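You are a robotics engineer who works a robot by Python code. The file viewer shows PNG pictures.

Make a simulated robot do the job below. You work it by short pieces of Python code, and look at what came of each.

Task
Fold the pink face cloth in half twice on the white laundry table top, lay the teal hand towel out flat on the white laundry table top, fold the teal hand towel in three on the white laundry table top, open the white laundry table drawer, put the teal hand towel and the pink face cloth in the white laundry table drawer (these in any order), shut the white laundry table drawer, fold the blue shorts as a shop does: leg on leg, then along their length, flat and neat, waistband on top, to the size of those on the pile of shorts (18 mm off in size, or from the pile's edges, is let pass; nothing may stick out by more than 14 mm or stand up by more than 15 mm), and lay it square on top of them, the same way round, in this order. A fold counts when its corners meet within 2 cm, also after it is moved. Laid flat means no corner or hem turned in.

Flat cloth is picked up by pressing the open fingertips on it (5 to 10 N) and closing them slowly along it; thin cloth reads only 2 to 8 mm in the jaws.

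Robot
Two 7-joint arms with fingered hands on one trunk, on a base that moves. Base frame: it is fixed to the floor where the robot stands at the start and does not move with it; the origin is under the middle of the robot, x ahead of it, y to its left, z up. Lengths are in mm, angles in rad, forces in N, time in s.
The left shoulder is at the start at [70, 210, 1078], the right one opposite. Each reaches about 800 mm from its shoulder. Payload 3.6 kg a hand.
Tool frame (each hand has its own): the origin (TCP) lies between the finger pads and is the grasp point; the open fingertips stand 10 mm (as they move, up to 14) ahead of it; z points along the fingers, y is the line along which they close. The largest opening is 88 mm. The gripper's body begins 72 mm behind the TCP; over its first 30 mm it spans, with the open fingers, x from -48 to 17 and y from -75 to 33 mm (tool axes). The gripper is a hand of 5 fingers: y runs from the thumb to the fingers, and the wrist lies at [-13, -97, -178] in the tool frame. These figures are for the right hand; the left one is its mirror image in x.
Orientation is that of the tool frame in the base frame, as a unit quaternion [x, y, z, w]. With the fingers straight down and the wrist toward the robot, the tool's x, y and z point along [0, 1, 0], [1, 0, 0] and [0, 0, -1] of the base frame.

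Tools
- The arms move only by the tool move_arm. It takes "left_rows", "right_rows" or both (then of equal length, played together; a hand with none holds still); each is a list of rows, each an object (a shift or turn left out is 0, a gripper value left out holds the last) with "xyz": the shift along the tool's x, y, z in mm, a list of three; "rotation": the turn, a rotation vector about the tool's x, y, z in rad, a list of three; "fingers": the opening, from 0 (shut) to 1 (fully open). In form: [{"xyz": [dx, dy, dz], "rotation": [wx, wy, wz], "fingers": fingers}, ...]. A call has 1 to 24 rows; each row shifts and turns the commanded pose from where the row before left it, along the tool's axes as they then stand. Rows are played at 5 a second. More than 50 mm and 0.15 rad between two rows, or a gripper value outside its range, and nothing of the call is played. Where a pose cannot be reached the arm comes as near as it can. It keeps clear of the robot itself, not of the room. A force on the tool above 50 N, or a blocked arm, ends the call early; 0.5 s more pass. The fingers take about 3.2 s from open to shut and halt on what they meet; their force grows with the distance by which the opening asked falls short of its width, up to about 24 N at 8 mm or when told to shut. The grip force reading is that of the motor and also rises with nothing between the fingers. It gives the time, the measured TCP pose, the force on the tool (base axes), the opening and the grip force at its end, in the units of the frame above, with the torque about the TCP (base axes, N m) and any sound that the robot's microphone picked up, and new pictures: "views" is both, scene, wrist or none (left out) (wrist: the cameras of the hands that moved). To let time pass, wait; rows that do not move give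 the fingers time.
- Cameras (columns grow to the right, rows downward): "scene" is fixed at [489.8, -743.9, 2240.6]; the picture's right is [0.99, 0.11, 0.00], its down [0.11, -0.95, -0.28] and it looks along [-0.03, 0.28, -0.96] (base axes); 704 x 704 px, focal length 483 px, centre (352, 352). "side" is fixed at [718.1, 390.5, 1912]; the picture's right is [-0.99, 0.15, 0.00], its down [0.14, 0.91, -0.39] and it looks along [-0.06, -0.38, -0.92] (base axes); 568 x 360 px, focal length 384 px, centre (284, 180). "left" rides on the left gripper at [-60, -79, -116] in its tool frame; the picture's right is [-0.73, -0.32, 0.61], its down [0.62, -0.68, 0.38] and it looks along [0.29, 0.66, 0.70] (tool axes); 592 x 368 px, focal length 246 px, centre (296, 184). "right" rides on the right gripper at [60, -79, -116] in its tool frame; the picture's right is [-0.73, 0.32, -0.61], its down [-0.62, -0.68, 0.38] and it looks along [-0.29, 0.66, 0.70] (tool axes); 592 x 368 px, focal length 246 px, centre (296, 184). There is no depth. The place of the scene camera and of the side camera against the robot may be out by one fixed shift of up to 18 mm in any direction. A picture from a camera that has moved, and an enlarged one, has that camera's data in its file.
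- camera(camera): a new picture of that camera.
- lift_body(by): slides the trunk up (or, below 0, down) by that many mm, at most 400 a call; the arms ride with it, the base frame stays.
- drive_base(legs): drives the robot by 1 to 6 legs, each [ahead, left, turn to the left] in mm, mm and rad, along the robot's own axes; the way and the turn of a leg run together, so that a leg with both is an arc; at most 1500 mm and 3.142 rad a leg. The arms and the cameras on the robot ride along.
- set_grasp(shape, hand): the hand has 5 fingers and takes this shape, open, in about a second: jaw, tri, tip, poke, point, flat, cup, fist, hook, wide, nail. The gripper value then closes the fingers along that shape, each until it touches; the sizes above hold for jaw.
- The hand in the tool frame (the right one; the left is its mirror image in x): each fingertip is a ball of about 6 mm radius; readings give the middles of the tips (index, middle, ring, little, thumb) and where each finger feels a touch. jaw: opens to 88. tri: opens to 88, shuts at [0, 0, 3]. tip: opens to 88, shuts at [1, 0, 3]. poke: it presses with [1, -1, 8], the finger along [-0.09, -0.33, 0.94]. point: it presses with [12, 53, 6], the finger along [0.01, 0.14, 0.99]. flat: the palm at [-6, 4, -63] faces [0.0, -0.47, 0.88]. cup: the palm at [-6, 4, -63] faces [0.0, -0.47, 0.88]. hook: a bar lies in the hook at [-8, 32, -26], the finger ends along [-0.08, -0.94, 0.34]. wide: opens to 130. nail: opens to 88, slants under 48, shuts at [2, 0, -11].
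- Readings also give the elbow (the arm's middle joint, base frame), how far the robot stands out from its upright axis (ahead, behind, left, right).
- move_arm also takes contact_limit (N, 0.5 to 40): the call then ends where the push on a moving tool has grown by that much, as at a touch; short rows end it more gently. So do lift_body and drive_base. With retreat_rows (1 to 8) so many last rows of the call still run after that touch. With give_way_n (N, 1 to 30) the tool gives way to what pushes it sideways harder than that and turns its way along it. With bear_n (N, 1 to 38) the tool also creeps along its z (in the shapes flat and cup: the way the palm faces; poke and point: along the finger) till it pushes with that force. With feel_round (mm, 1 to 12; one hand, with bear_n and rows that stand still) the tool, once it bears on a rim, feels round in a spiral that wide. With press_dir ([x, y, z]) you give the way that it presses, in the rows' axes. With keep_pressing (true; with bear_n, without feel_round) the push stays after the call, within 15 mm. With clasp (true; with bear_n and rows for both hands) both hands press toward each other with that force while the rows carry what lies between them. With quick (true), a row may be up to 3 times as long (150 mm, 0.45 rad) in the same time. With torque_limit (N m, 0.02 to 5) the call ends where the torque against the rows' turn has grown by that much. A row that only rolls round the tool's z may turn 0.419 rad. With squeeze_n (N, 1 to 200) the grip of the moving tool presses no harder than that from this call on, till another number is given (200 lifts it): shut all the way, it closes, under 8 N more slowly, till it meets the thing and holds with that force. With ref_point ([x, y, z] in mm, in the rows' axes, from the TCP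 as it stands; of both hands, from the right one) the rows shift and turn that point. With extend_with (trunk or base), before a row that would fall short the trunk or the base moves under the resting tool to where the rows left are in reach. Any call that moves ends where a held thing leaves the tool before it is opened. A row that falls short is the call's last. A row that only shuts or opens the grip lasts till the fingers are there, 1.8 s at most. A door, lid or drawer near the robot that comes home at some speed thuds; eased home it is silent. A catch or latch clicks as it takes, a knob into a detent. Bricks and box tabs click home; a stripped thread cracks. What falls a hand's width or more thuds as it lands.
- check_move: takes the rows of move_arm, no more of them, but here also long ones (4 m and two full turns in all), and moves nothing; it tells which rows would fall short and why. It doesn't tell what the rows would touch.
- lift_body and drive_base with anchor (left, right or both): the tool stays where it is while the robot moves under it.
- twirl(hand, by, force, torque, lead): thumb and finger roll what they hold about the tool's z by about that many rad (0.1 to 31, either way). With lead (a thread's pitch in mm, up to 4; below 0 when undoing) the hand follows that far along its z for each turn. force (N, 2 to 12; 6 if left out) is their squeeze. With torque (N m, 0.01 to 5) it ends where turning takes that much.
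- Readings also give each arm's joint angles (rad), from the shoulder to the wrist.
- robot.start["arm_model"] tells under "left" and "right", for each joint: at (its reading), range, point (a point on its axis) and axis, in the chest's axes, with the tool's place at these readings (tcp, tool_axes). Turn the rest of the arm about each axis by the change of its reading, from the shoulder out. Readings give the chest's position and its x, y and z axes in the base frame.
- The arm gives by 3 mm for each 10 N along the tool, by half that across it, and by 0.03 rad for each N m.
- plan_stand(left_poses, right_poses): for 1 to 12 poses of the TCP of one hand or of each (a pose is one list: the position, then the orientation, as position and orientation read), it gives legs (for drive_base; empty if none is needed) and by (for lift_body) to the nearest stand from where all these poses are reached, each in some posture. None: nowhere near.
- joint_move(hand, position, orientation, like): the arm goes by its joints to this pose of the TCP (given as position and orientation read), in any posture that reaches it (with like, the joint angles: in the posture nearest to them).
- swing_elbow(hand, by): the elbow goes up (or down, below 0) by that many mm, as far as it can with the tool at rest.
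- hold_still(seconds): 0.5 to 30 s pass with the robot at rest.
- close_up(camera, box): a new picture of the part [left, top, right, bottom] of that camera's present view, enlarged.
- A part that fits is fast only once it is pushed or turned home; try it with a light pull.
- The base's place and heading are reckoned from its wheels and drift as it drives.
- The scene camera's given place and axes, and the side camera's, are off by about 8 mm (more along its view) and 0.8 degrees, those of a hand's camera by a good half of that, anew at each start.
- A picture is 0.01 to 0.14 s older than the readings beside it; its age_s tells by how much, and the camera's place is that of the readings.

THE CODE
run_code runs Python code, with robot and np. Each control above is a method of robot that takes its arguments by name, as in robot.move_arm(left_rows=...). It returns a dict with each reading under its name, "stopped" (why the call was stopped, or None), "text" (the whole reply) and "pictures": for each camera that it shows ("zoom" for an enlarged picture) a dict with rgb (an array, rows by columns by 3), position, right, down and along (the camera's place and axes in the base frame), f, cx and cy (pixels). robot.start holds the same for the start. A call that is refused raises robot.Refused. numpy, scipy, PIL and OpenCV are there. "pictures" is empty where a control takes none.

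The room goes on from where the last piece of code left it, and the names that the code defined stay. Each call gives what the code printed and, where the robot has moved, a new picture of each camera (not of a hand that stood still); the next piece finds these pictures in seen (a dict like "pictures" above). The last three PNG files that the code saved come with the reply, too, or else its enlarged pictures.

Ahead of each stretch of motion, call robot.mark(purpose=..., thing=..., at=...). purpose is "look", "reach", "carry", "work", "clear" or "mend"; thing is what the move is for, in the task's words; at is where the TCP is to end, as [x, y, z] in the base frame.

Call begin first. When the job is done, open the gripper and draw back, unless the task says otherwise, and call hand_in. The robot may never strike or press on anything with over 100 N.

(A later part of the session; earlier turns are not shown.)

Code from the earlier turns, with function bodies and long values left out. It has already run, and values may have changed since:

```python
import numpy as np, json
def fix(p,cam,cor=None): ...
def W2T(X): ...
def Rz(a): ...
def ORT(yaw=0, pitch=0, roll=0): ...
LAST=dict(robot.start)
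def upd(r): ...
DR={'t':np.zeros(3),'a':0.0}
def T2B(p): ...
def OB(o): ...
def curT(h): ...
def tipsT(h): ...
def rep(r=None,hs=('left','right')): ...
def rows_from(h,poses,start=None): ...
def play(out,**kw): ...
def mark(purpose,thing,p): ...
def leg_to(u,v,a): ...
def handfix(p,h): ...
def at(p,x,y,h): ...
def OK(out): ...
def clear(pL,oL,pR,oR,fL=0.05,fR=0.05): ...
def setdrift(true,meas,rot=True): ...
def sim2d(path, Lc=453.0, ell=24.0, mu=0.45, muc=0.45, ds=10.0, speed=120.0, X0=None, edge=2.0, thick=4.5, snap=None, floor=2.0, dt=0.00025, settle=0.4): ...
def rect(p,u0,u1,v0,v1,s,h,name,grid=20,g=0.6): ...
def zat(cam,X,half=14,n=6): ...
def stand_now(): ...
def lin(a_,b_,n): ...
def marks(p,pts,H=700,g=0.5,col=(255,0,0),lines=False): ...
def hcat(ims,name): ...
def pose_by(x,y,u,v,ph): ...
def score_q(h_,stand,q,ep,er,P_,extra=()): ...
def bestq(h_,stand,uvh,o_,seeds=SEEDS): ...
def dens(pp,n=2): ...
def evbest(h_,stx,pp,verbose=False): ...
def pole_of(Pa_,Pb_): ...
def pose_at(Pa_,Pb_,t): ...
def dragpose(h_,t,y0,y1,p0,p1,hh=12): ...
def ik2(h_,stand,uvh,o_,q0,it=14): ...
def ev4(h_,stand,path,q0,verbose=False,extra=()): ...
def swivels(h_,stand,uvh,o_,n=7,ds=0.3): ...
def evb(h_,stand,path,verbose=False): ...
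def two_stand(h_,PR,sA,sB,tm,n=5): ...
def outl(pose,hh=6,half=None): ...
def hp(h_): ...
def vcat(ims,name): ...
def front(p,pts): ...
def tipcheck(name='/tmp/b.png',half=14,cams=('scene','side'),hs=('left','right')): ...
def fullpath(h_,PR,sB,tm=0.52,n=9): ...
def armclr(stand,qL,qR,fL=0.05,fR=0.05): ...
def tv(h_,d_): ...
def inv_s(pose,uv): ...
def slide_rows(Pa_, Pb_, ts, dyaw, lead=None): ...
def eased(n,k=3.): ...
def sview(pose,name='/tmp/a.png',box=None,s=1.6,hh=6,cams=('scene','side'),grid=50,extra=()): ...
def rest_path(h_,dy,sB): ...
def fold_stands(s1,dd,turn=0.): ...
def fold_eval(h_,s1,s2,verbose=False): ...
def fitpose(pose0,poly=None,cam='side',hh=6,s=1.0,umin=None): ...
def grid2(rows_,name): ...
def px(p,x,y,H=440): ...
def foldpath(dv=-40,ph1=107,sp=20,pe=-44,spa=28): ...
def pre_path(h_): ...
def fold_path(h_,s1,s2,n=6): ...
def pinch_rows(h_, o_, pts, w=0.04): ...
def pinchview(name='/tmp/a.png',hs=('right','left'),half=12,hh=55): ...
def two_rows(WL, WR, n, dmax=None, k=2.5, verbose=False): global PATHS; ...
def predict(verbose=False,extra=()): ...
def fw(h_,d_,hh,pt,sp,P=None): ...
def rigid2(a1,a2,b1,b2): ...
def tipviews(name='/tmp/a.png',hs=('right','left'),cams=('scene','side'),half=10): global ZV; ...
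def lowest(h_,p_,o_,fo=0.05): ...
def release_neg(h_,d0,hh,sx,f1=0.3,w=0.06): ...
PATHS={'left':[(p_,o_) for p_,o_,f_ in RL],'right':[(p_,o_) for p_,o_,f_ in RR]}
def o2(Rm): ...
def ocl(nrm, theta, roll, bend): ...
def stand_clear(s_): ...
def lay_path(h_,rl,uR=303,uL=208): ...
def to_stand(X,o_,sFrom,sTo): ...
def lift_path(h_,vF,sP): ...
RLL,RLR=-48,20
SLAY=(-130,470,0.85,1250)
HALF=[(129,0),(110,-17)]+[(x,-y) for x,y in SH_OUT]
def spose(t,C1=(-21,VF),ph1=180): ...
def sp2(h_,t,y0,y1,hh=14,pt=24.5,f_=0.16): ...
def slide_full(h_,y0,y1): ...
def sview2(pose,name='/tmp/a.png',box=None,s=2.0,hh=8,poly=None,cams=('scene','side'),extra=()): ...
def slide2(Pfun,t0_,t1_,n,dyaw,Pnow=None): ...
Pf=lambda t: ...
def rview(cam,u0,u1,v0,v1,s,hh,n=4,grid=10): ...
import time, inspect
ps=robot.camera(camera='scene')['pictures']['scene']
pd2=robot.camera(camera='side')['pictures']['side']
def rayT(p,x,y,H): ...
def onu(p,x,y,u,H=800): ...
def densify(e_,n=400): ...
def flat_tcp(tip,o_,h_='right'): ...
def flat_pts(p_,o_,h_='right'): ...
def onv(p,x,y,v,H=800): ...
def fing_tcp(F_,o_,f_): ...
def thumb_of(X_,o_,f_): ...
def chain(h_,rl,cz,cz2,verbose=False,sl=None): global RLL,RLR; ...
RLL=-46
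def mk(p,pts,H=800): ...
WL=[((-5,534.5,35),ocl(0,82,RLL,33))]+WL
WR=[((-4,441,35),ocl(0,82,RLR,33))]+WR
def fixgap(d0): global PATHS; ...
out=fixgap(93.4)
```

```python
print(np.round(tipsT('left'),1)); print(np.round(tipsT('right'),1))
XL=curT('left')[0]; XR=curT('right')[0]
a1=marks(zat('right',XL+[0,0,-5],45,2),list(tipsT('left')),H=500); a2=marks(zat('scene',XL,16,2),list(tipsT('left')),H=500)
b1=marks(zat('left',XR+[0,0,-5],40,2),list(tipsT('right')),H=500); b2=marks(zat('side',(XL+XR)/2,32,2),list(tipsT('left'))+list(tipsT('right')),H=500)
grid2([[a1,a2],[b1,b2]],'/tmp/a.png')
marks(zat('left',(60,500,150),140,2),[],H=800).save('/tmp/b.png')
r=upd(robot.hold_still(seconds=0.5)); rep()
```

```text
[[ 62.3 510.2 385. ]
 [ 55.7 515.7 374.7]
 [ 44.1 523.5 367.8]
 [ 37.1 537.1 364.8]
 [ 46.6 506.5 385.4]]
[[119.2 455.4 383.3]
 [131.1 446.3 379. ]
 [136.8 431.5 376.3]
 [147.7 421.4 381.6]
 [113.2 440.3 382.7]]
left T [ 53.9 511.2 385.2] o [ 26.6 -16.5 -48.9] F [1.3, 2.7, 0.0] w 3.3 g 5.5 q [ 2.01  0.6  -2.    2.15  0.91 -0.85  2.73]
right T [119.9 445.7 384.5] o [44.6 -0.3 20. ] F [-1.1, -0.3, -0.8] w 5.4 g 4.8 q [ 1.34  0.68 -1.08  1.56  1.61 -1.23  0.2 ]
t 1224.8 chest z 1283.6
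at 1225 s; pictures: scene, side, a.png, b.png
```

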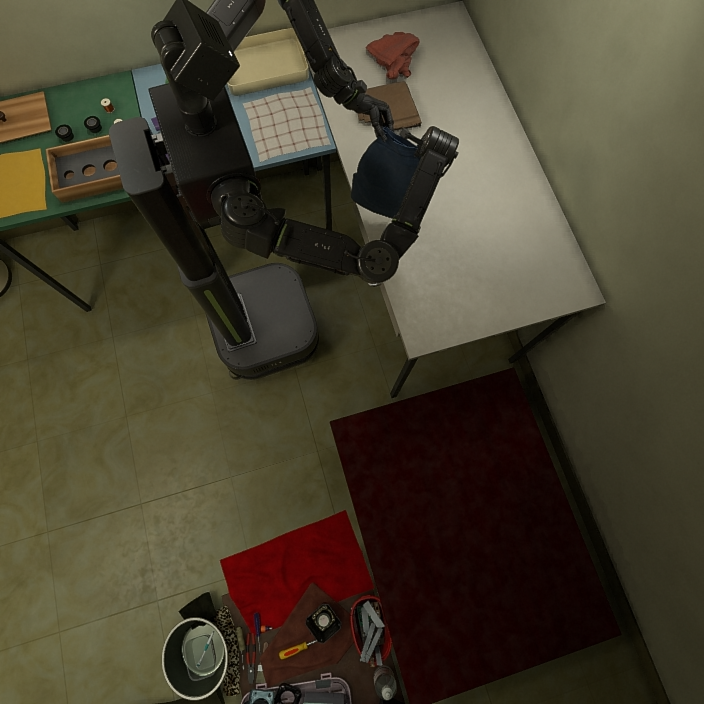

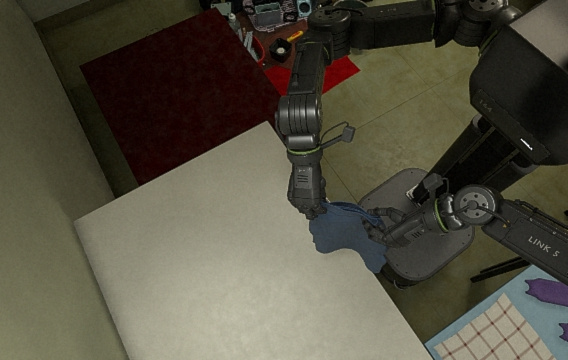

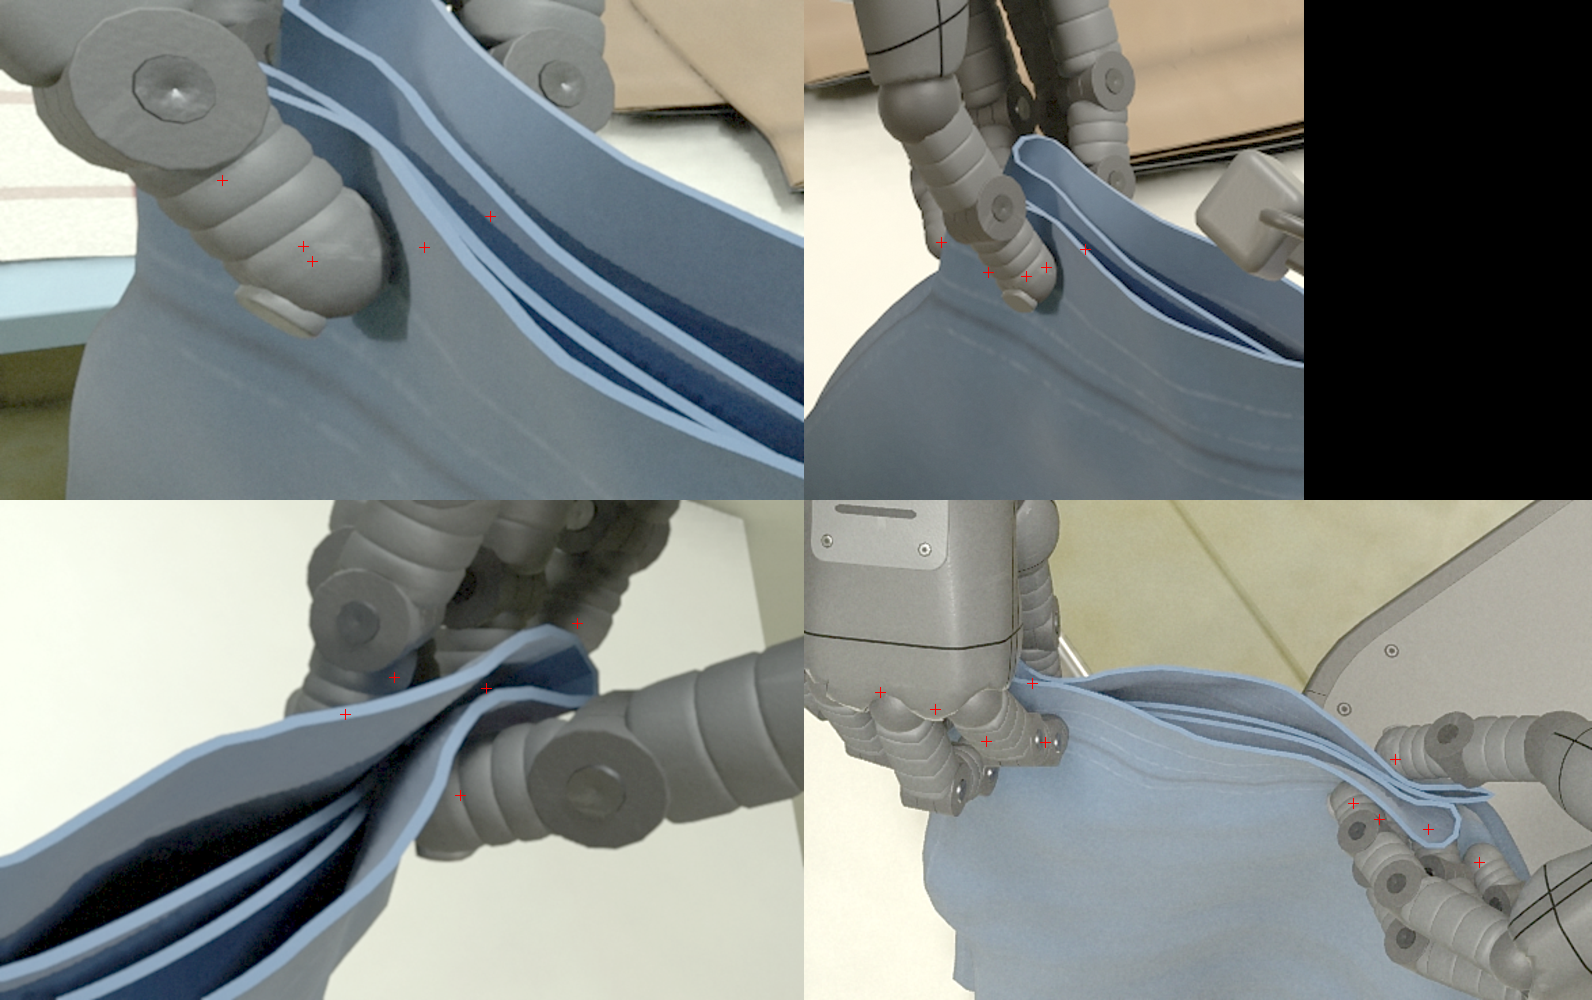

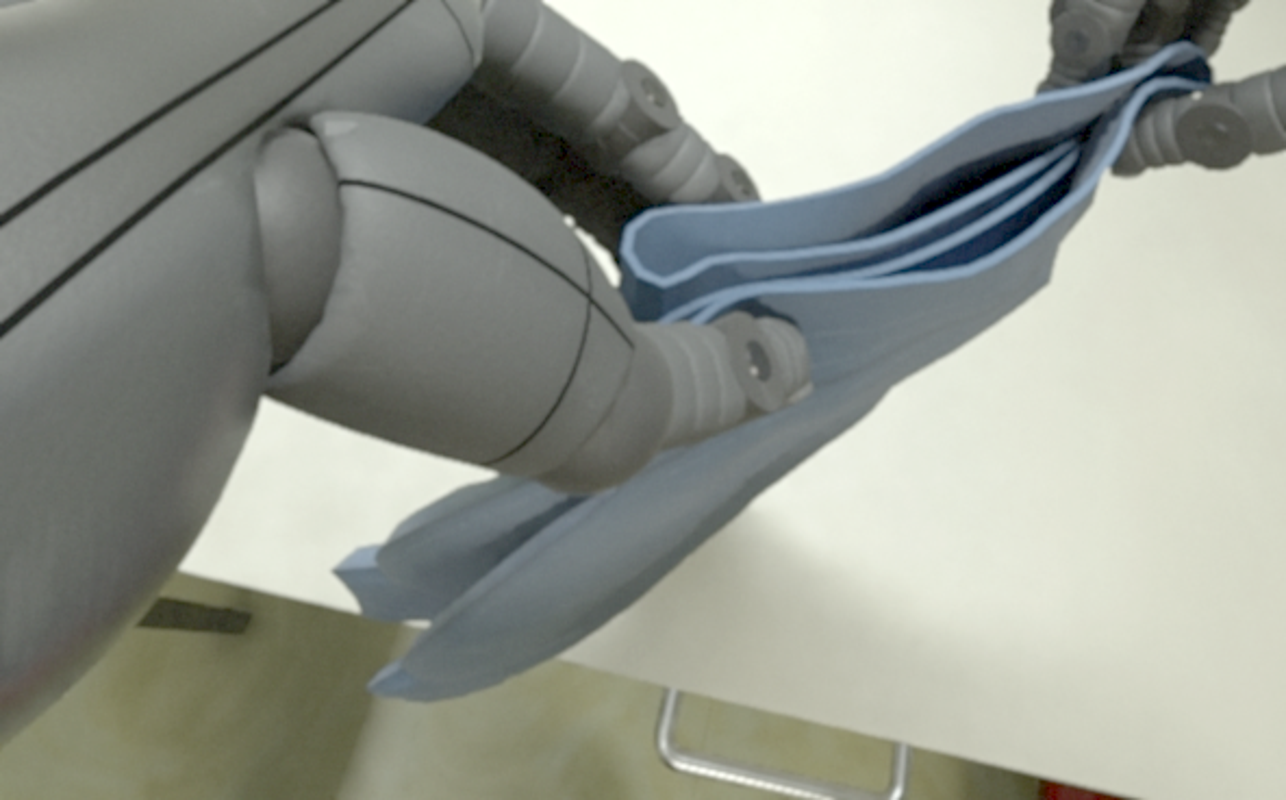

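```python
pS=zat('scene',(40,520,170),45,3); pD=zat('side',(40,530,170),55,3)
mid=(XL+XR)/2; ex=(XL-XR)/np.linalg.norm(XL-XR); en=np.array([ex[1],-ex[0],0])
def hangpt(x,y,n=0): return XR+ex*(y-19)+en*n+np.array([0,0,-(331-x-15)])
ideal=[hangpt(x,-y) for x,y in HALF]; ideal.append(ideal[0])
marks(pS,ideal,H=900,lines=True).save('/tmp/a.png'); marks(pD,ideal,H=800,lines=True).save('/tmp/b.png'); print(ex,en)
```

```text
[-0.71   0.705  0.005] [0.705 0.71  0.   ]
at 1225 s; pictures: a.png, b.png
```

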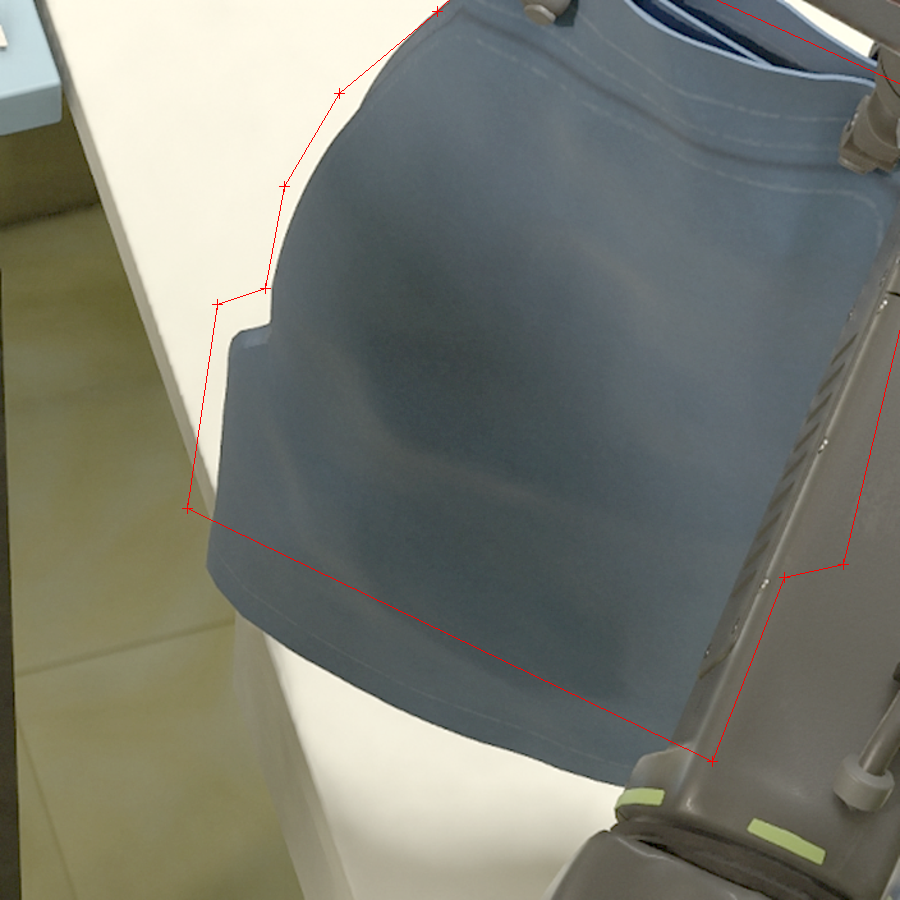

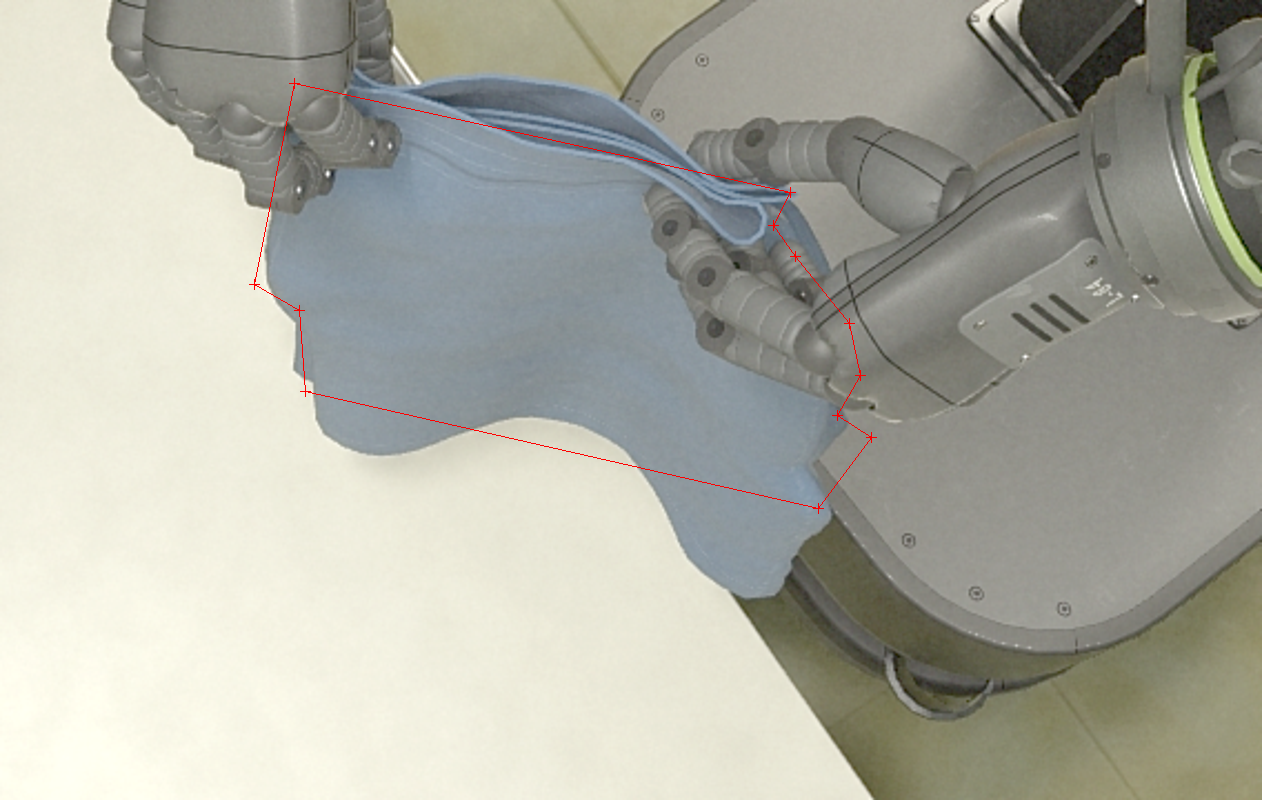

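```python
def yn(X): d_=np.array(X)-XR; return np.round([d_@ex+19,d_@en,X[2]],0)
for hh in (62,70):
    print('h',hh)
    print(' upper hem',[yn(at(*px(pD,x,y,800),hh)).tolist() for x,y in [(295,370),(318,430),(380,455),(460,432),(540,418),(620,445),(690,562),(755,598),(785,585),(830,520)]])
    print(' lower hem',[yn(at(*px(pS,x,y,900),hh)).tolist() for x,y in [(207,567),(240,615),(350,683),(480,740),(620,785)]])
print('step lower',yn(at(*px(pS,232,335,900),70+112)))
```

```text
h 62
 upper hem [[20.0, -9.0, 62.0], [33.0, 12.0, 62.0], [58.0, 16.0, 62.0], [86.0, 0.0, 62.0], [114.0, -12.0, 62.0], [146.0, -9.0, 62.0], [178.0, 29.0, 62.0], [203.0, 36.0, 62.0], [213.0, 29.0, 62.0], [227.0, 1.0, 62.0]]
 lower hem [[207.0, -12.0, 62.0], [188.0, -22.0, 62.0], [145.0, -28.0, 62.0], [97.0, -26.0, 62.0], [49.0, -19.0, 62.0]]
h 70
 upper hem [[20.0, -7.0, 70.0], [33.0, 14.0, 70.0], [57.0, 18.0, 70.0], [85.0, 2.0, 70.0], [113.0, -10.0, 70.0], [144.0, -7.0, 70.0], [177.0, 30.0, 70.0], [202.0, 38.0, 70.0], [212.0, 31.0, 70.0], [225.0, 3.0, 70.0]]
 lower hem [[204.0, -17.0, 70.0], [186.0, -27.0, 70.0], [143.0, -32.0, 70.0], [95.0, -31.0, 70.0], [48.0, -23.0, 70.0]]
step lower [203.  -8. 182.]
at 1225 s; pictures: none, as the robot has not moved
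```

```python
print(stand_clear(SLAY),leg_to(*SLAY[:3]))
mark('carry','blue shorts',(303,830,385))
r=upd(robot.drive_base(legs=[leg_to(*SLAY[:3])])); print(r['stopped']); rep(); print(stand_now())
tipviews('/tmp/a.png',cams=('scene',),half=12)
marks(zat('scene',(230,860,180),85,2),[],H=900).save('/tmp/b.png')
```

```text
(67, 331, 74) [272.8, -166.7, 0.7923]
None
left T [211.4 833.6 384.6] o [ 72.  -16.5 -48.9] F [-1.6, 1.9, -0.1] w 3.3 g 4.9 q [ 2.01  0.6  -2.    2.15  0.91 -0.85  2.73]
right T [304.4 834.2 384.3] o [89.9  0.2 20.1] F [0.3, -1.0, -0.8] w 5.4 g 5.1 q [ 1.33  0.68 -1.07  1.56  1.61 -1.22  0.2 ]
t 1227.8 chest z 1283.5
(np.float64(-134.62013213840868), np.float64(469.4871327263502), np.float64(0.8527327089502358), 1283.5)
right scene [[226.0, 228.0], [275.0, 225.0], [266.0, 268.0]] w 500
left scene [[253.0, 224.0], [217.0, 270.0], [239.0, 270.0]] w 500
at 1229 s; pictures: scene, right, left, side, a.png, b.png
```

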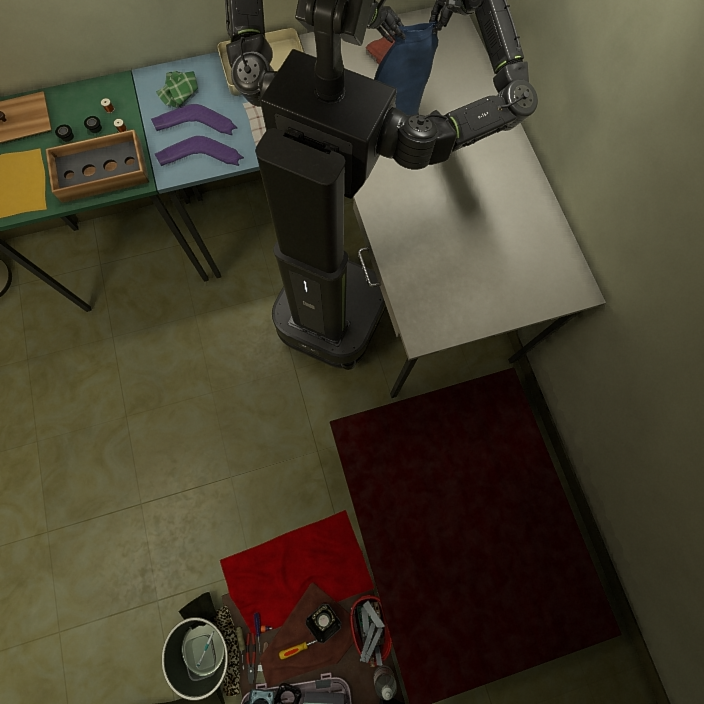

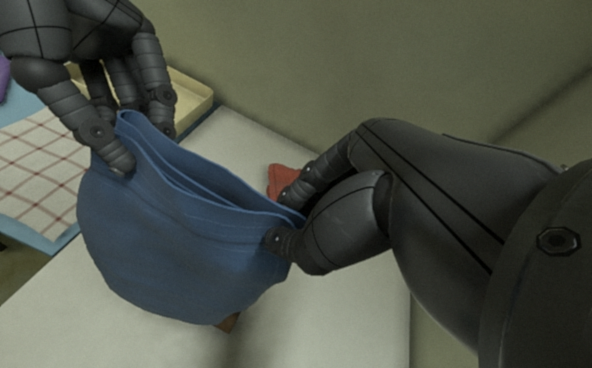

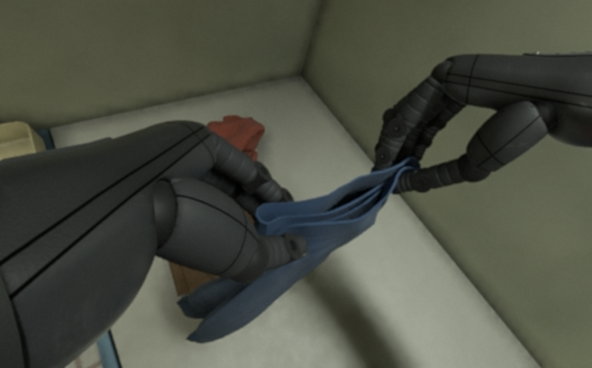

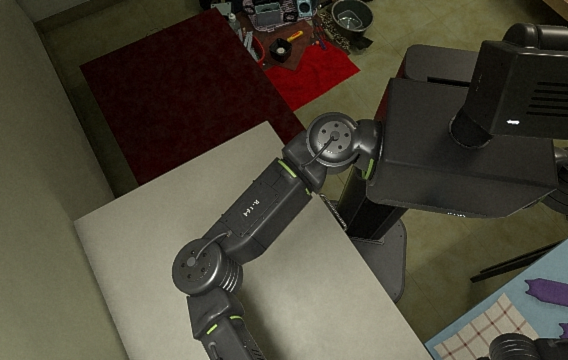

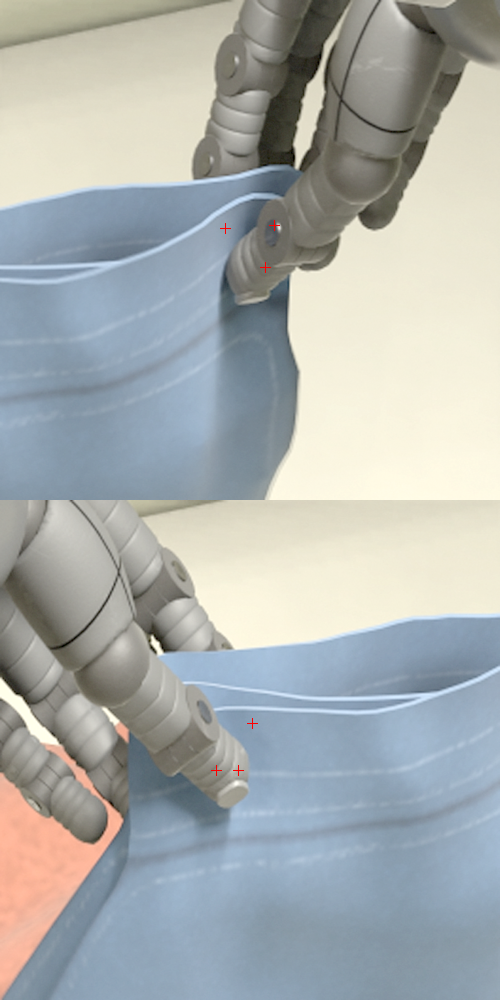

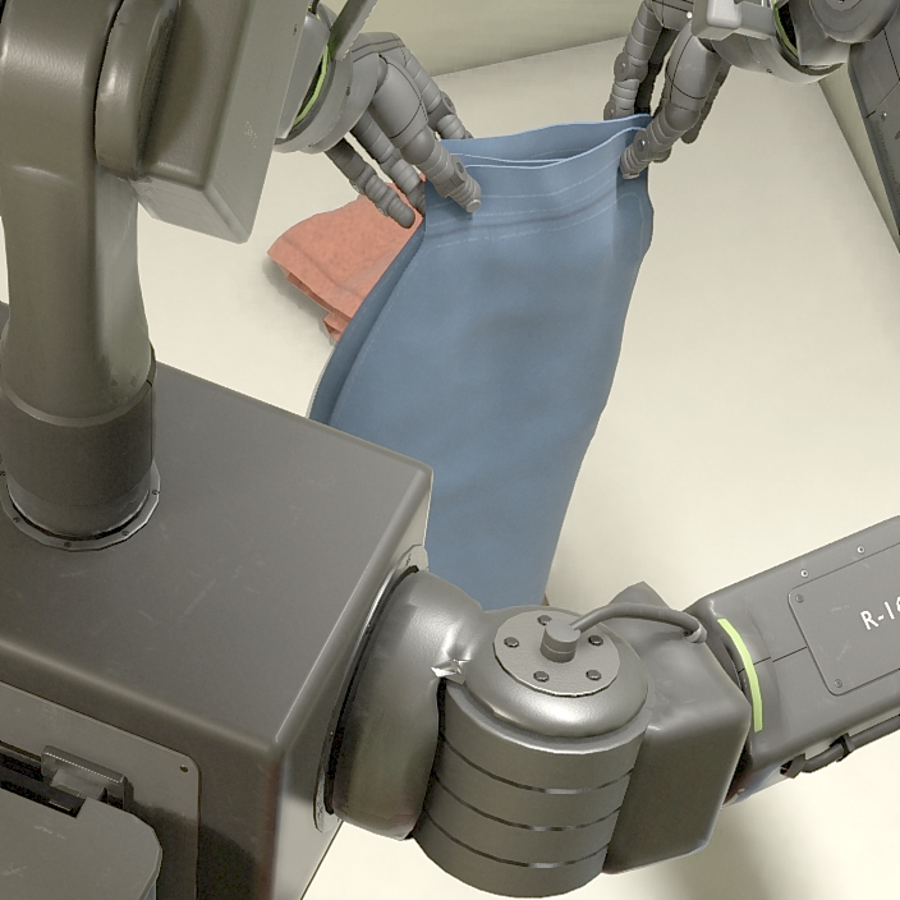

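```python
CAMT={'left':(np.array([-60,-79,-116.]),np.array([-0.73,-0.32,0.61]),np.array([0.62,-0.68,0.38]),np.array([0.29,0.66,0.70])),'right':(np.array([60,-79,-116.]),np.array([-0.73,0.32,-0.61]),np.array([-0.62,-0.68,0.38]),np.array([-0.29,0.66,0.70]))}
def hcproj(h_,p_,o_,X):
    c0,rt,dn,al=CAMT[h_]; d_=ORT(*o_).T@(np.array(X,float)-p_)-c0; z_=d_@al
    return (int(296+246*(d_@rt)/z_),int(184+246*(d_@dn)/z_)) if z_>0 else None
for h_ in ('left','right'):
    for p_,o_ in lay_path(h_,RLL if h_=='left' else RLR):
        print(h_,p_,'cam',(np.array(p_)+ORT(*o_)@CAMT[h_][0]).round(0),'outer hem',hcproj(h_,np.array(p_),o_,(100,876,32)),'inner hem',hcproj(h_,np.array(p_),o_,(295,876,32)),'fold outer',hcproj(h_,np.array(p_),o_,(115,1010,45)),'fold inner',hcproj(h_,np.array(p_),o_,(318,1010,45)))
SC=np.array([-312,-325,1458.])
def shadow(X,h0=32): X=np.array(X,float); return (SC+(X-SC)*(SC[2]-h0)/(SC[2]-X[2]))[:2].round(0)
sN=np.array(stand_now())
for cz in (1283,1230,1180,1130):
    P_=[np.r_[Rz(sN[2])[:2,:2]@np.array(x_)+sN[:2],cz-780+75] for x_ in ((120,135),(120,-135),(70,-210))]
    print(cz,[shadow(x_).tolist() for x_ in P_])
```

```text
left (208, 830, 385) cam [150. 805. 524.] outer hem (181, 307) inner hem (279, 249) fold outer (160, 233) fold inner (258, 190)
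left (208, 855, 352) cam [150. 830. 491.] outer hem (184, 321) inner hem (289, 256) fold outer (161, 239) fold inner (265, 192)
left (208, 925, 310) cam [154. 893. 449.] outer hem (195, 367) inner hem (319, 294) fold outer (177, 264) fold inner (295, 216)
left (208, 995, 240) cam [156. 942. 373.] outer hem (209, 499) inner hem (380, 371) fold outer (189, 326) fold inner (339, 257)
left (208, 1005, 200) cam [156. 929. 322.] outer hem (212, 632) inner hem (437, 418) fold outer (190, 362) fold inner (365, 271)
left (208, 955, 150) cam [152. 848. 243.] outer hem (213, 681) inner hem (475, 357) fold outer (182, 347) fold inner (362, 238)
left (208, 890, 95) cam [149. 758. 145.] outer hem (173, 511) inner hem (427, 241) fold outer (174, 319) fold inner (333, 209)
left (208, 836, 52) cam [149. 696.  64.] outer hem (153, 394) inner hem (363, 197) fold outer (182, 319) fold inner (313, 209)
left (208, 795, 58) cam [149. 655.  70.] outer hem (168, 378) inner hem (345, 213) fold outer (187, 319) fold inner (305, 219)
right (303, 830, 385) cam [286. 751. 515.] outer hem (138, 242) inner hem (236, 290) fold outer (190, 190) fold inner (277, 233)
right (303, 855, 352) cam [286. 776. 482.] outer hem (123, 247) inner hem (232, 300) fold outer (183, 190) fold inner (276, 236)
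right (303, 925, 310) cam [283. 845. 439.] outer hem (68, 289) inner hem (209, 348) fold outer (149, 209) fold inner (265, 261)
right (303, 995, 240) cam [281. 897. 355.] outer hem (-105, 400) inner hem (154, 488) fold outer (78, 249) fold inner (247, 317)
right (303, 1005, 200) cam [282. 892. 300.] outer hem (-290, 467) inner hem (110, 597) fold outer (40, 252) fold inner (245, 337)
right (303, 955, 150) cam [290. 825. 228.] outer hem (-213, 286) inner hem (140, 479) fold outer (85, 187) fold inner (268, 288)
right (303, 890, 95) cam [294. 743. 136.] outer hem (-39, 130) inner hem (220, 313) fold outer (144, 144) fold inner (290, 244)
right (303, 836, 52) cam [295. 684.  64.] outer hem (83, 85) inner hem (269, 237) fold outer (182, 133) fold inner (299, 227)
right (303, 795, 58) cam [295. 643.  70.] outer hem (114, 110) inner hem (269, 237) fold outer (192, 144) fold inner (296, 228)
1283 [[-61.0, 1253.0], [268.0, 965.0], [306.0, 824.0]]
1230 [[-76.0, 1163.0], [235.0, 892.0], [271.0, 759.0]]
1180 [[-88.0, 1087.0], [207.0, 830.0], [242.0, 704.0]]
1130 [[-98.0, 1019.0], [182.0, 774.0], [215.0, 654.0]]
at 1229 s; pictures: none, as the robot has not moved
```

```python
tr=[];ms=[]
for h_,(x,y) in (('right',(253,276)),('left',(225,275))):
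    T_=np.array(tipsT(h_))[4]; X=at(*px(ZV[h_,'scene'],x,y,500),T_[2]); print(h_,T_.round(1),X); tr.append(X); ms.append(T_)
print(DR)
pRh=handfix(robot.camera(camera='right')['pictures']['right'],'right'); pLh=handfix(robot.camera(camera='left')['pictures']['left'],'left')
PILE=[(318,818,22),(189,818,22),(189,850,22),(175,873,22),(122,874,25),(122,888,20),(105,888,20),(113,985,25),(131,1013,30),(318,1013,32),(318,818,22)]
marks(pRh,PILE,H=736,lines=True).save('/tmp/a.png'); marks(pLh,PILE,H=736,lines=True).save('/tmp/b.png')
```

```text
right [302.7 825.5 382.9] [298.6 823.8 382.9]
left [209.7 824.9 384.8] [205.9 824.3 384.8]
{'t': array([ 0.785, -1.781,  0.   ]), 'a': 0.0}
at 1230 s; pictures: a.png, b.png
```

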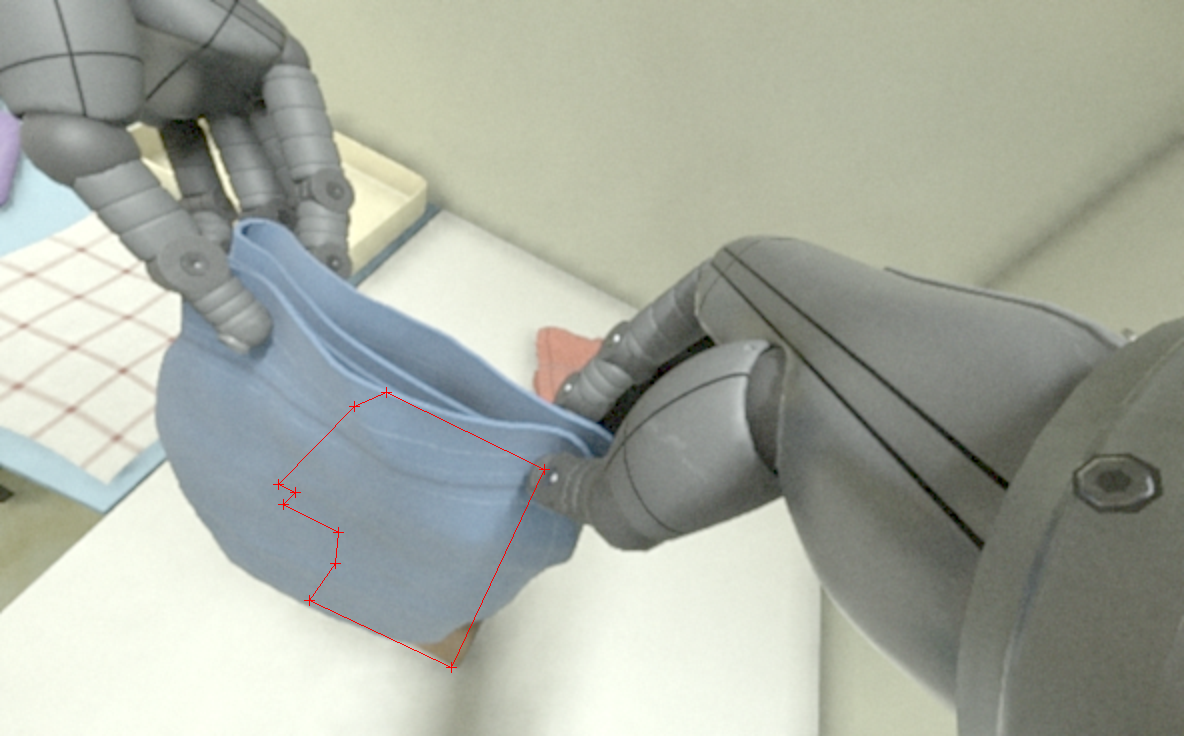

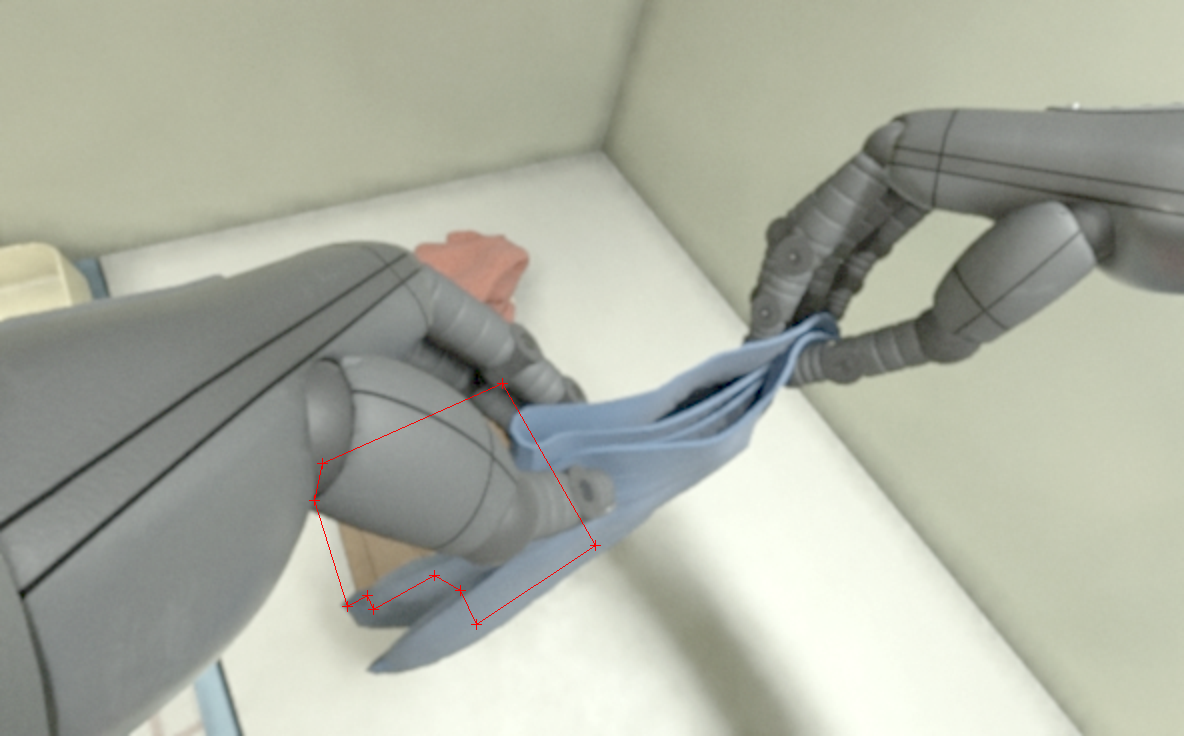

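```python
setdrift(tr,ms,rot=False); rep()
pa=zat('right',(315,830,22),22,3); pb=zat('left',(125,915,25),32,3)
ia=rect(pa,280,350,795,875,9,22,None,grid=10,g=0.55); ib=rect(pb,85,175,870,990,7,22,None,grid=10,g=0.55)
hcat([ia,ib],'/tmp/a.png')
```

```text
drift {'t': array([3.98 , 0.816, 0.   ]), 'a': 0.0}
left T [207.4 832.4 384.6] o [ 72.  -16.5 -48.9] F [-1.6, 1.9, -0.1] w 3.3 g 4.9 q [ 2.01  0.6  -2.    2.15  0.91 -0.85  2.73]
right T [300.4 833.1 384.3] o [89.9  0.2 20.1] F [0.3, -1.0, -0.8] w 5.4 g 5.1 q [ 1.33  0.68 -1.07  1.56  1.61 -1.22  0.2 ]
t 1227.8 chest z 1283.5
at 1230 s; pictures: a.png
```

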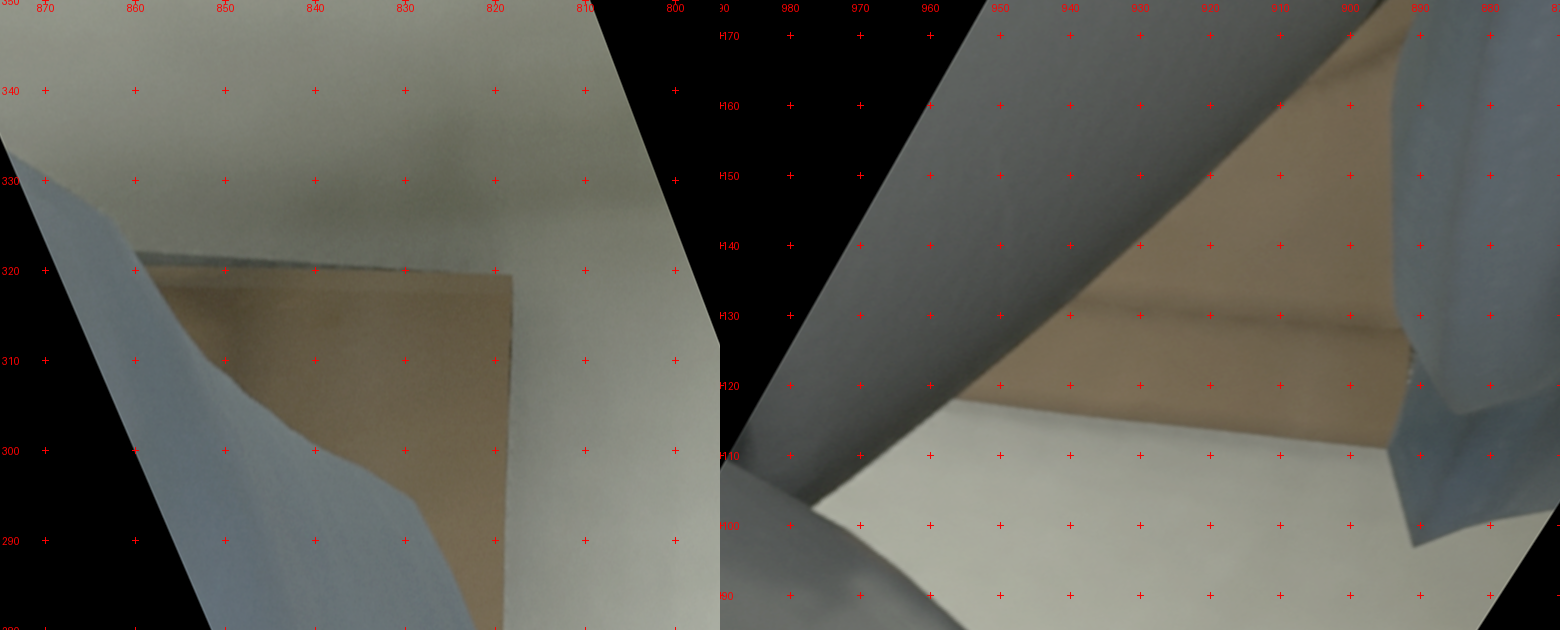

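```python
UR=307; DG=93.4
def lp(v_,hh,th_,bL,bR,du=0): return ((UR+du-DG,v_,hh),ocl(90,th_,RLL,bL)),((UR+du,v_,hh),ocl(90,th_,RLR,bR))
FULL=[lp(836,354,0,24,0),lp(868,327,-3,20,-3),lp(925,303,-5,16,-6,1),lp(975,287,-6,14,-8,1),lp(1015,278,-6,12,-10,2),lp(1015,240,0,12,-10,2),lp(1005,200,10,12,-8,2),lp(955,150,35,20,8,1),lp(890,95,65,30,24),lp(836,52,89,38,38)]
for j,h_ in enumerate(('left','right')):
    s_,qs=ev4(h_,stand_now(),dens([curT(h_)]+[w_[j] for w_ in FULL],2),LAST[h_+'_joint angles'],True)
for wl,wr in FULL[2:5]:
    for vh in (845,876): print(wl[0],vh,hcproj('left',np.array(wl[0]),wl[1],(295,vh,36)),hcproj('left',np.array(wl[0]),wl[1],(200,vh,36)),hcproj('right',np.array(wr[0]),wr[1],(200,vh,36)),hcproj('right',np.array(wr[0]),wr[1],(110,vh,30)))
```

```text
l [207. 832. 385.] [ 72. -16. -49.] s 0.29 err 0 body 129 room 438 [ 2.    0.58 -2.01  2.12  0.92 -0.84  2.71] el [319. 355. 102.]
l [211. 834. 369.] [ 72. -16. -49.] s 0.27 err 0 body 129 room 423 [ 1.96  0.56 -2.02  2.1   0.87 -0.83  2.73] el [325. 352.  93.]
l [214. 836. 354.] [ 72. -16. -49.] s 0.25 err 0 body 129 room 408 [ 1.92  0.55 -2.03  2.08  0.82 -0.83  2.75] el [330. 349.  83.]
l [214. 852. 340.] [ 74. -16. -49.] s 0.25 err 0 body 131 room 394 [ 1.88  0.57 -2.04  2.05  0.79 -0.82  2.75] el [330. 353.  73.]
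l [214. 868. 327.] [ 75. -17. -49.] s 0.25 err 0 body 133 room 381 [ 1.85  0.58 -2.05  2.02  0.76 -0.8   2.75] el [331. 357.  62.]
l [214. 896. 315.] [ 77. -16. -48.] s 0.28 err 0 body 135 room 369 [ 1.83  0.6  -2.07  1.95  0.75 -0.76  2.72] el [330. 362.  55.]
l [215. 925. 303.] [ 78. -16. -48.] s 0.31 err 0 body 136 room 357 [ 1.8   0.61 -2.09  1.88  0.74 -0.71  2.69] el [329. 365.  48.]
l [215. 950. 295.] [ 79. -16. -48.] s 0.35 err 0 body 137 room 349 [ 1.79  0.62 -2.11  1.81  0.76 -0.65  2.65] el [329. 367.  44.]
l [215. 975. 287.] [ 80. -16. -48.] s 0.39 err 0 body 137 room 341 [ 1.78  0.62 -2.13  1.73  0.78 -0.59  2.61] el [329. 367.  41.]
l [215. 995. 282.] [ 80. -15. -48.] s 0.42 err 0 body 137 room 337 [ 1.77  0.61 -2.15  1.67  0.8  -0.56  2.58] el [330. 366.  38.]
l [ 216. 1015.  278.] [ 81. -14. -48.] s 0.40 err 0 body 136 room 332 [ 1.76  0.6  -2.16  1.61  0.82 -0.52  2.55] el [332. 364.  36.]
l [ 216. 1015.  259.] [ 81. -11. -47.] s 0.39 err 0 body 137 room 312 [ 1.7   0.6  -2.14  1.6   0.67 -0.56  2.61] el [334. 363.  19.]
l [ 216. 1015.  240.] [ 81.  -8. -47.] s 0.33 err 0 body 136 room 291 [ 1.63  0.6  -2.11  1.59  0.53 -0.6   2.67] el [336. 361.   2.]
l [ 216. 1010.  220.] [ 81.  -3. -46.] s 0.27 err 0 body 135 room 268 [ 1.55  0.59 -2.08  1.6   0.35 -0.68  2.73] el [337. 358. -18.]
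l [ 216. 1005.  200.] [ 81.   2. -45.] s 0.25 err 0 body 133 room 244 [ 1.46  0.57 -2.04  1.6   0.2  -0.77  2.76] el [336. 354. -42.]
l [215. 980. 175.] [ 78.  11. -42.] s 0.25 err 0 body 128 room 212 [ 1.37  0.53 -2.04  1.62 -0.01 -0.91  2.76] el [337. 342. -67.]
l [215. 955. 150.] [ 75.  20. -39.] s 0.25 err 0 body 120 room 178 [ 1.29  0.46 -2.08  1.61 -0.19 -1.06  2.75] el [338. 324. -92.]
l [214. 922. 122.] [ 68.  30. -31.] s 0.20 err 0 body 108 room 144 [ 1.21  0.37 -2.13  1.57 -0.31 -1.22  2.65] el [ 338.  297. -118.]
l [214. 890.  95.] [ 62.  40. -23.] s 0.08 err 0 body 92 room 105 [ 1.04  0.29 -2.09  1.48 -0.5  -1.34  2.5 ] el [ 321.  274. -163.]
l [214. 863.  74.] [ 54.  46. -12.] s 0.06 err 0 body 76 room 78 [ 0.87  0.25 -1.96  1.38 -0.68 -1.36  2.29] el [ 293.  259. -204.]
l [214. 836.  52.] [45. 51. -1.] s 0.08 err 0 body 54 room 43 [ 0.66  0.18 -1.8   1.22 -0.95 -1.34  2.15] el [ 252.  237. -245.]
r [300. 833. 384.] [90.  0. 20.] s 0.22 err 0 body 144 room 275 [ 1.37  0.69 -1.13  1.53  1.65 -1.19  0.17] el [ 319. -385.  -38.]
r [304. 835. 369.] [90.  0. 20.] s 0.25 err 0 body 144 room 272 [ 1.35  0.69 -1.15  1.51  1.65 -1.17  0.14] el [ 318. -385.  -44.]
r [307. 836. 354.] [90.  0. 20.] s 0.27 err 0 body 143 room 268 [ 1.32  0.69 -1.15  1.5   1.64 -1.14  0.12] el [ 317. -385.  -50.]
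r [307. 852. 340.] [90. -0. 20.] s 0.29 err 0 body 139 room 269 [ 1.31  0.64 -1.17  1.44  1.62 -1.12  0.11] el [ 325. -372.  -55.]
r [307. 868. 327.] [89. -0. 20.] s 0.31 err 0 body 134 room 270 [ 1.31  0.58 -1.18  1.37  1.61 -1.1   0.09] el [ 332. -358.  -59.]
r [308. 896. 315.] [88.  0. 20.] s 0.34 err 0 body 126 room 271 [ 1.31  0.49 -1.19  1.23  1.59 -1.07  0.04] el [ 344. -331.  -62.]
r [308. 925. 303.] [88.  1. 20.] s 0.36 err 0 body 116 room 271 [ 1.31  0.38 -1.2   1.07  1.59 -1.05 -0.02] el [ 355. -301.  -64.]
r [308. 950. 295.] [88.  1. 20.] s 0.38 err 0 body 107 room 272 [ 1.32  0.28 -1.19  0.91  1.6  -1.03 -0.1 ] el [ 363. -270.  -63.]
r [308. 975. 287.] [87.  2. 20.] s 0.28 err 0 body 95 room 273 [ 1.34  0.15 -1.18  0.68  1.63 -1.02 -0.21] el [ 369. -231.  -57.]
r [308. 995. 282.] [87.  2. 20.] s -0.01 err 0 body 82 room 273 [ 1.38  0.   -1.14  0.39  1.67 -1.01 -0.38] el [ 371. -186.  -45.]
r [ 309. 1015.  278.] [87.  3. 20.] s -0.42 err 20 body 80 room 285 [ 1.36 -0.02 -1.14  0.39  1.66 -0.98 -0.37] el [ 370. -180.  -51.]
r [ 309. 1015.  259.] [87.  6. 20.] s -0.34 err 16 body 79 room 283 [ 1.31 -0.01 -1.12  0.39  1.68 -0.92 -0.44] el [ 367. -182.  -64.]
r [ 309. 1015.  240.] [86.  9. 20.] s -0.26 err 13 body 80 room 282 [ 1.26  0.02 -1.1   0.43  1.7  -0.85 -0.49] el [ 364. -190.  -80.]
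r [ 309. 1010.  220.] [87. 13. 20.] s -0.19 err 1 body 73 room 273 [ 1.26 -0.07 -0.99  0.21  1.8  -0.82 -0.76] el [ 362. -167.  -77.]
r [ 309. 1005.  200.] [87. 18. 21.] s -0.08 err 0 body 75 room 256 [ 1.17 -0.01 -0.95  0.32  1.83 -0.76 -0.84] el [ 357. -185. -103.]
r [308. 980. 175.] [90. 22. 20.] s 0.20 err 0 body 81 room 223 [ 1.02  0.14 -0.93  0.6   1.84 -0.71 -0.89] el [ 338. -230. -146.]
r [308. 955. 150.] [93. 27. 18.] s 0.29 err 0 body 81 room 190 [ 0.9   0.19 -0.84  0.69  1.92 -0.72 -1.09] el [ 319. -249. -174.]
r [308. 922. 122.] [97. 35. 15.] s 0.37 err 0 body 79 room 150 [ 0.75  0.24 -0.71  0.77  2.02 -0.75 -1.38] el [ 289. -266. -206.]
r [307. 890.  95.] [101.  42.  11.] s 0.33 err 0 body 74 room 109 [ 0.63  0.24 -0.57  0.73  2.14 -0.86 -1.7 ] el [ 266. -269. -228.]
r [307. 863.  74.] [105.  46.   6.] s 0.28 err 0 body 71 room 78 [ 0.57  0.24 -0.49  0.68  2.21 -0.96 -1.92] el [ 251. -270. -240.]
r [307. 836.  52.] [110.  51.   0.] s 0.13 err 0 body 68 room 44 [ 0.55  0.21 -0.41  0.53  2.27 -1.11 -2.15] el [ 248. -265. -243.]
(214.6, 925, 303) 845 (328, 315) (272, 351) (118, 344) (47, 315)
(214.6, 925, 303) 876 (318, 295) (262, 328) (137, 317) (71, 289)
(214.6, 975, 287) 845 (350, 354) (289, 397) (73, 406) (-14, 372)
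(214.6, 975, 287) 876 (338, 330) (279, 369) (98, 369) (18, 337)
(215.6, 1015, 278) 845 (371, 397) (305, 448) (13, 488) (-96, 449)
(215.6, 1015, 278) 876 (358, 370) (293, 415) (50, 434) (-48, 399)
at 1230 s; pictures: none, as the robot has not moved
```

```python
sN=np.array(stand_now()); print(sN)
def evfull(FULL,st_,q0=None,ret=False):
    o_=[]
    for j,h_ in enumerate(('left','right')):
        pp=dens([w_[j] for w_ in FULL],2); ss=[]
        q=np.array(LAST[h_+'_joint angles'] if q0 is None else q0[h_]); 
        p0_=to_stand(*curT(h_),sN[:3],np.array(st_[:3])); p0_=(np.array(p0_[0])+[0,0,st_[3]-sN[3]],p0_[1])
        s_,qs=ev4(h_,st_,lin(p0_,pp[0],3),q); ss.append(s_)
        s_,qs=ev4(h_,st_,pp[:len(pp)*2//3],qs[-1]); ss.append(s_)
        s_,qs=ev4(h_,st_,pp[len(pp)*2//3:],qs[-1]); ss.append(s_)
        o_.append(np.round(ss,2).tolist())
    return o_
F2=[lp(836,354,0,24,0),lp(868,327,-3,20,-3),lp(925,303,-5,16,-8,1),lp(975,290,-6,12,-14,1),lp(1000,285,-6,8,-18,2),lp(1008,240,0,8,-18,2),lp(1003,200,10,8,-14,2),lp(955,150,35,20,6,1),lp(890,95,65,32,24),lp(836,52,89,40,38)]
print('now F2',evfull(F2,tuple(sN)),'chest 1250',evfull(F2,(*sN[:3],1250)))
for du,dv,da in [(0,30,0),(25,20,0),(25,40,0),(40,20,0),(25,20,0.1),(25,20,-0.1),(40,0,0.1)]:
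    st_=(sN[0]+du,sN[1]+dv,sN[2]+da,1283); print(du,dv,da,stand_clear(st_),evfull(FULL,st_))
```

```text
[-138.571  468.328    0.853 1283.5  ]
now F2 [[0.25, 0.24, 0.06], [0.23, 0.24, 0.13]] chest 1250 [[0.3, 0.24, 0.01], [0.22, 0.24, 0.33]]
0 30 0 (76, 303, 57) [[0.23, 0.24, 0.03], [0.23, 0.21, 0.33]]
25 20 0 (51, 313, 50) [[0.23, 0.24, 0.04], [0.23, 0.28, 0.4]]
25 40 0 (51, 293, 33) [[0.22, 0.24, 0.03], [0.23, 0.28, 0.41]]
40 20 0 (36, 313, 43) [[0.23, 0.24, 0.04], [0.23, 0.28, 0.45]]
25 20 0.1 (37, 327, 64) [[0.24, 0.25, 0.06], [0.23, 0.3, 0.44]]
25 20 -0.1 (65, 299, 39) [[0.22, 0.22, 0.03], [0.23, -0.26, 0.15]]
40 0 0.1 (22, 347, 73) [[0.27, 0.26, 0.08], [0.24, 0.3, 0.48]]
at 1230 s; pictures: none, as the robot has not moved
```

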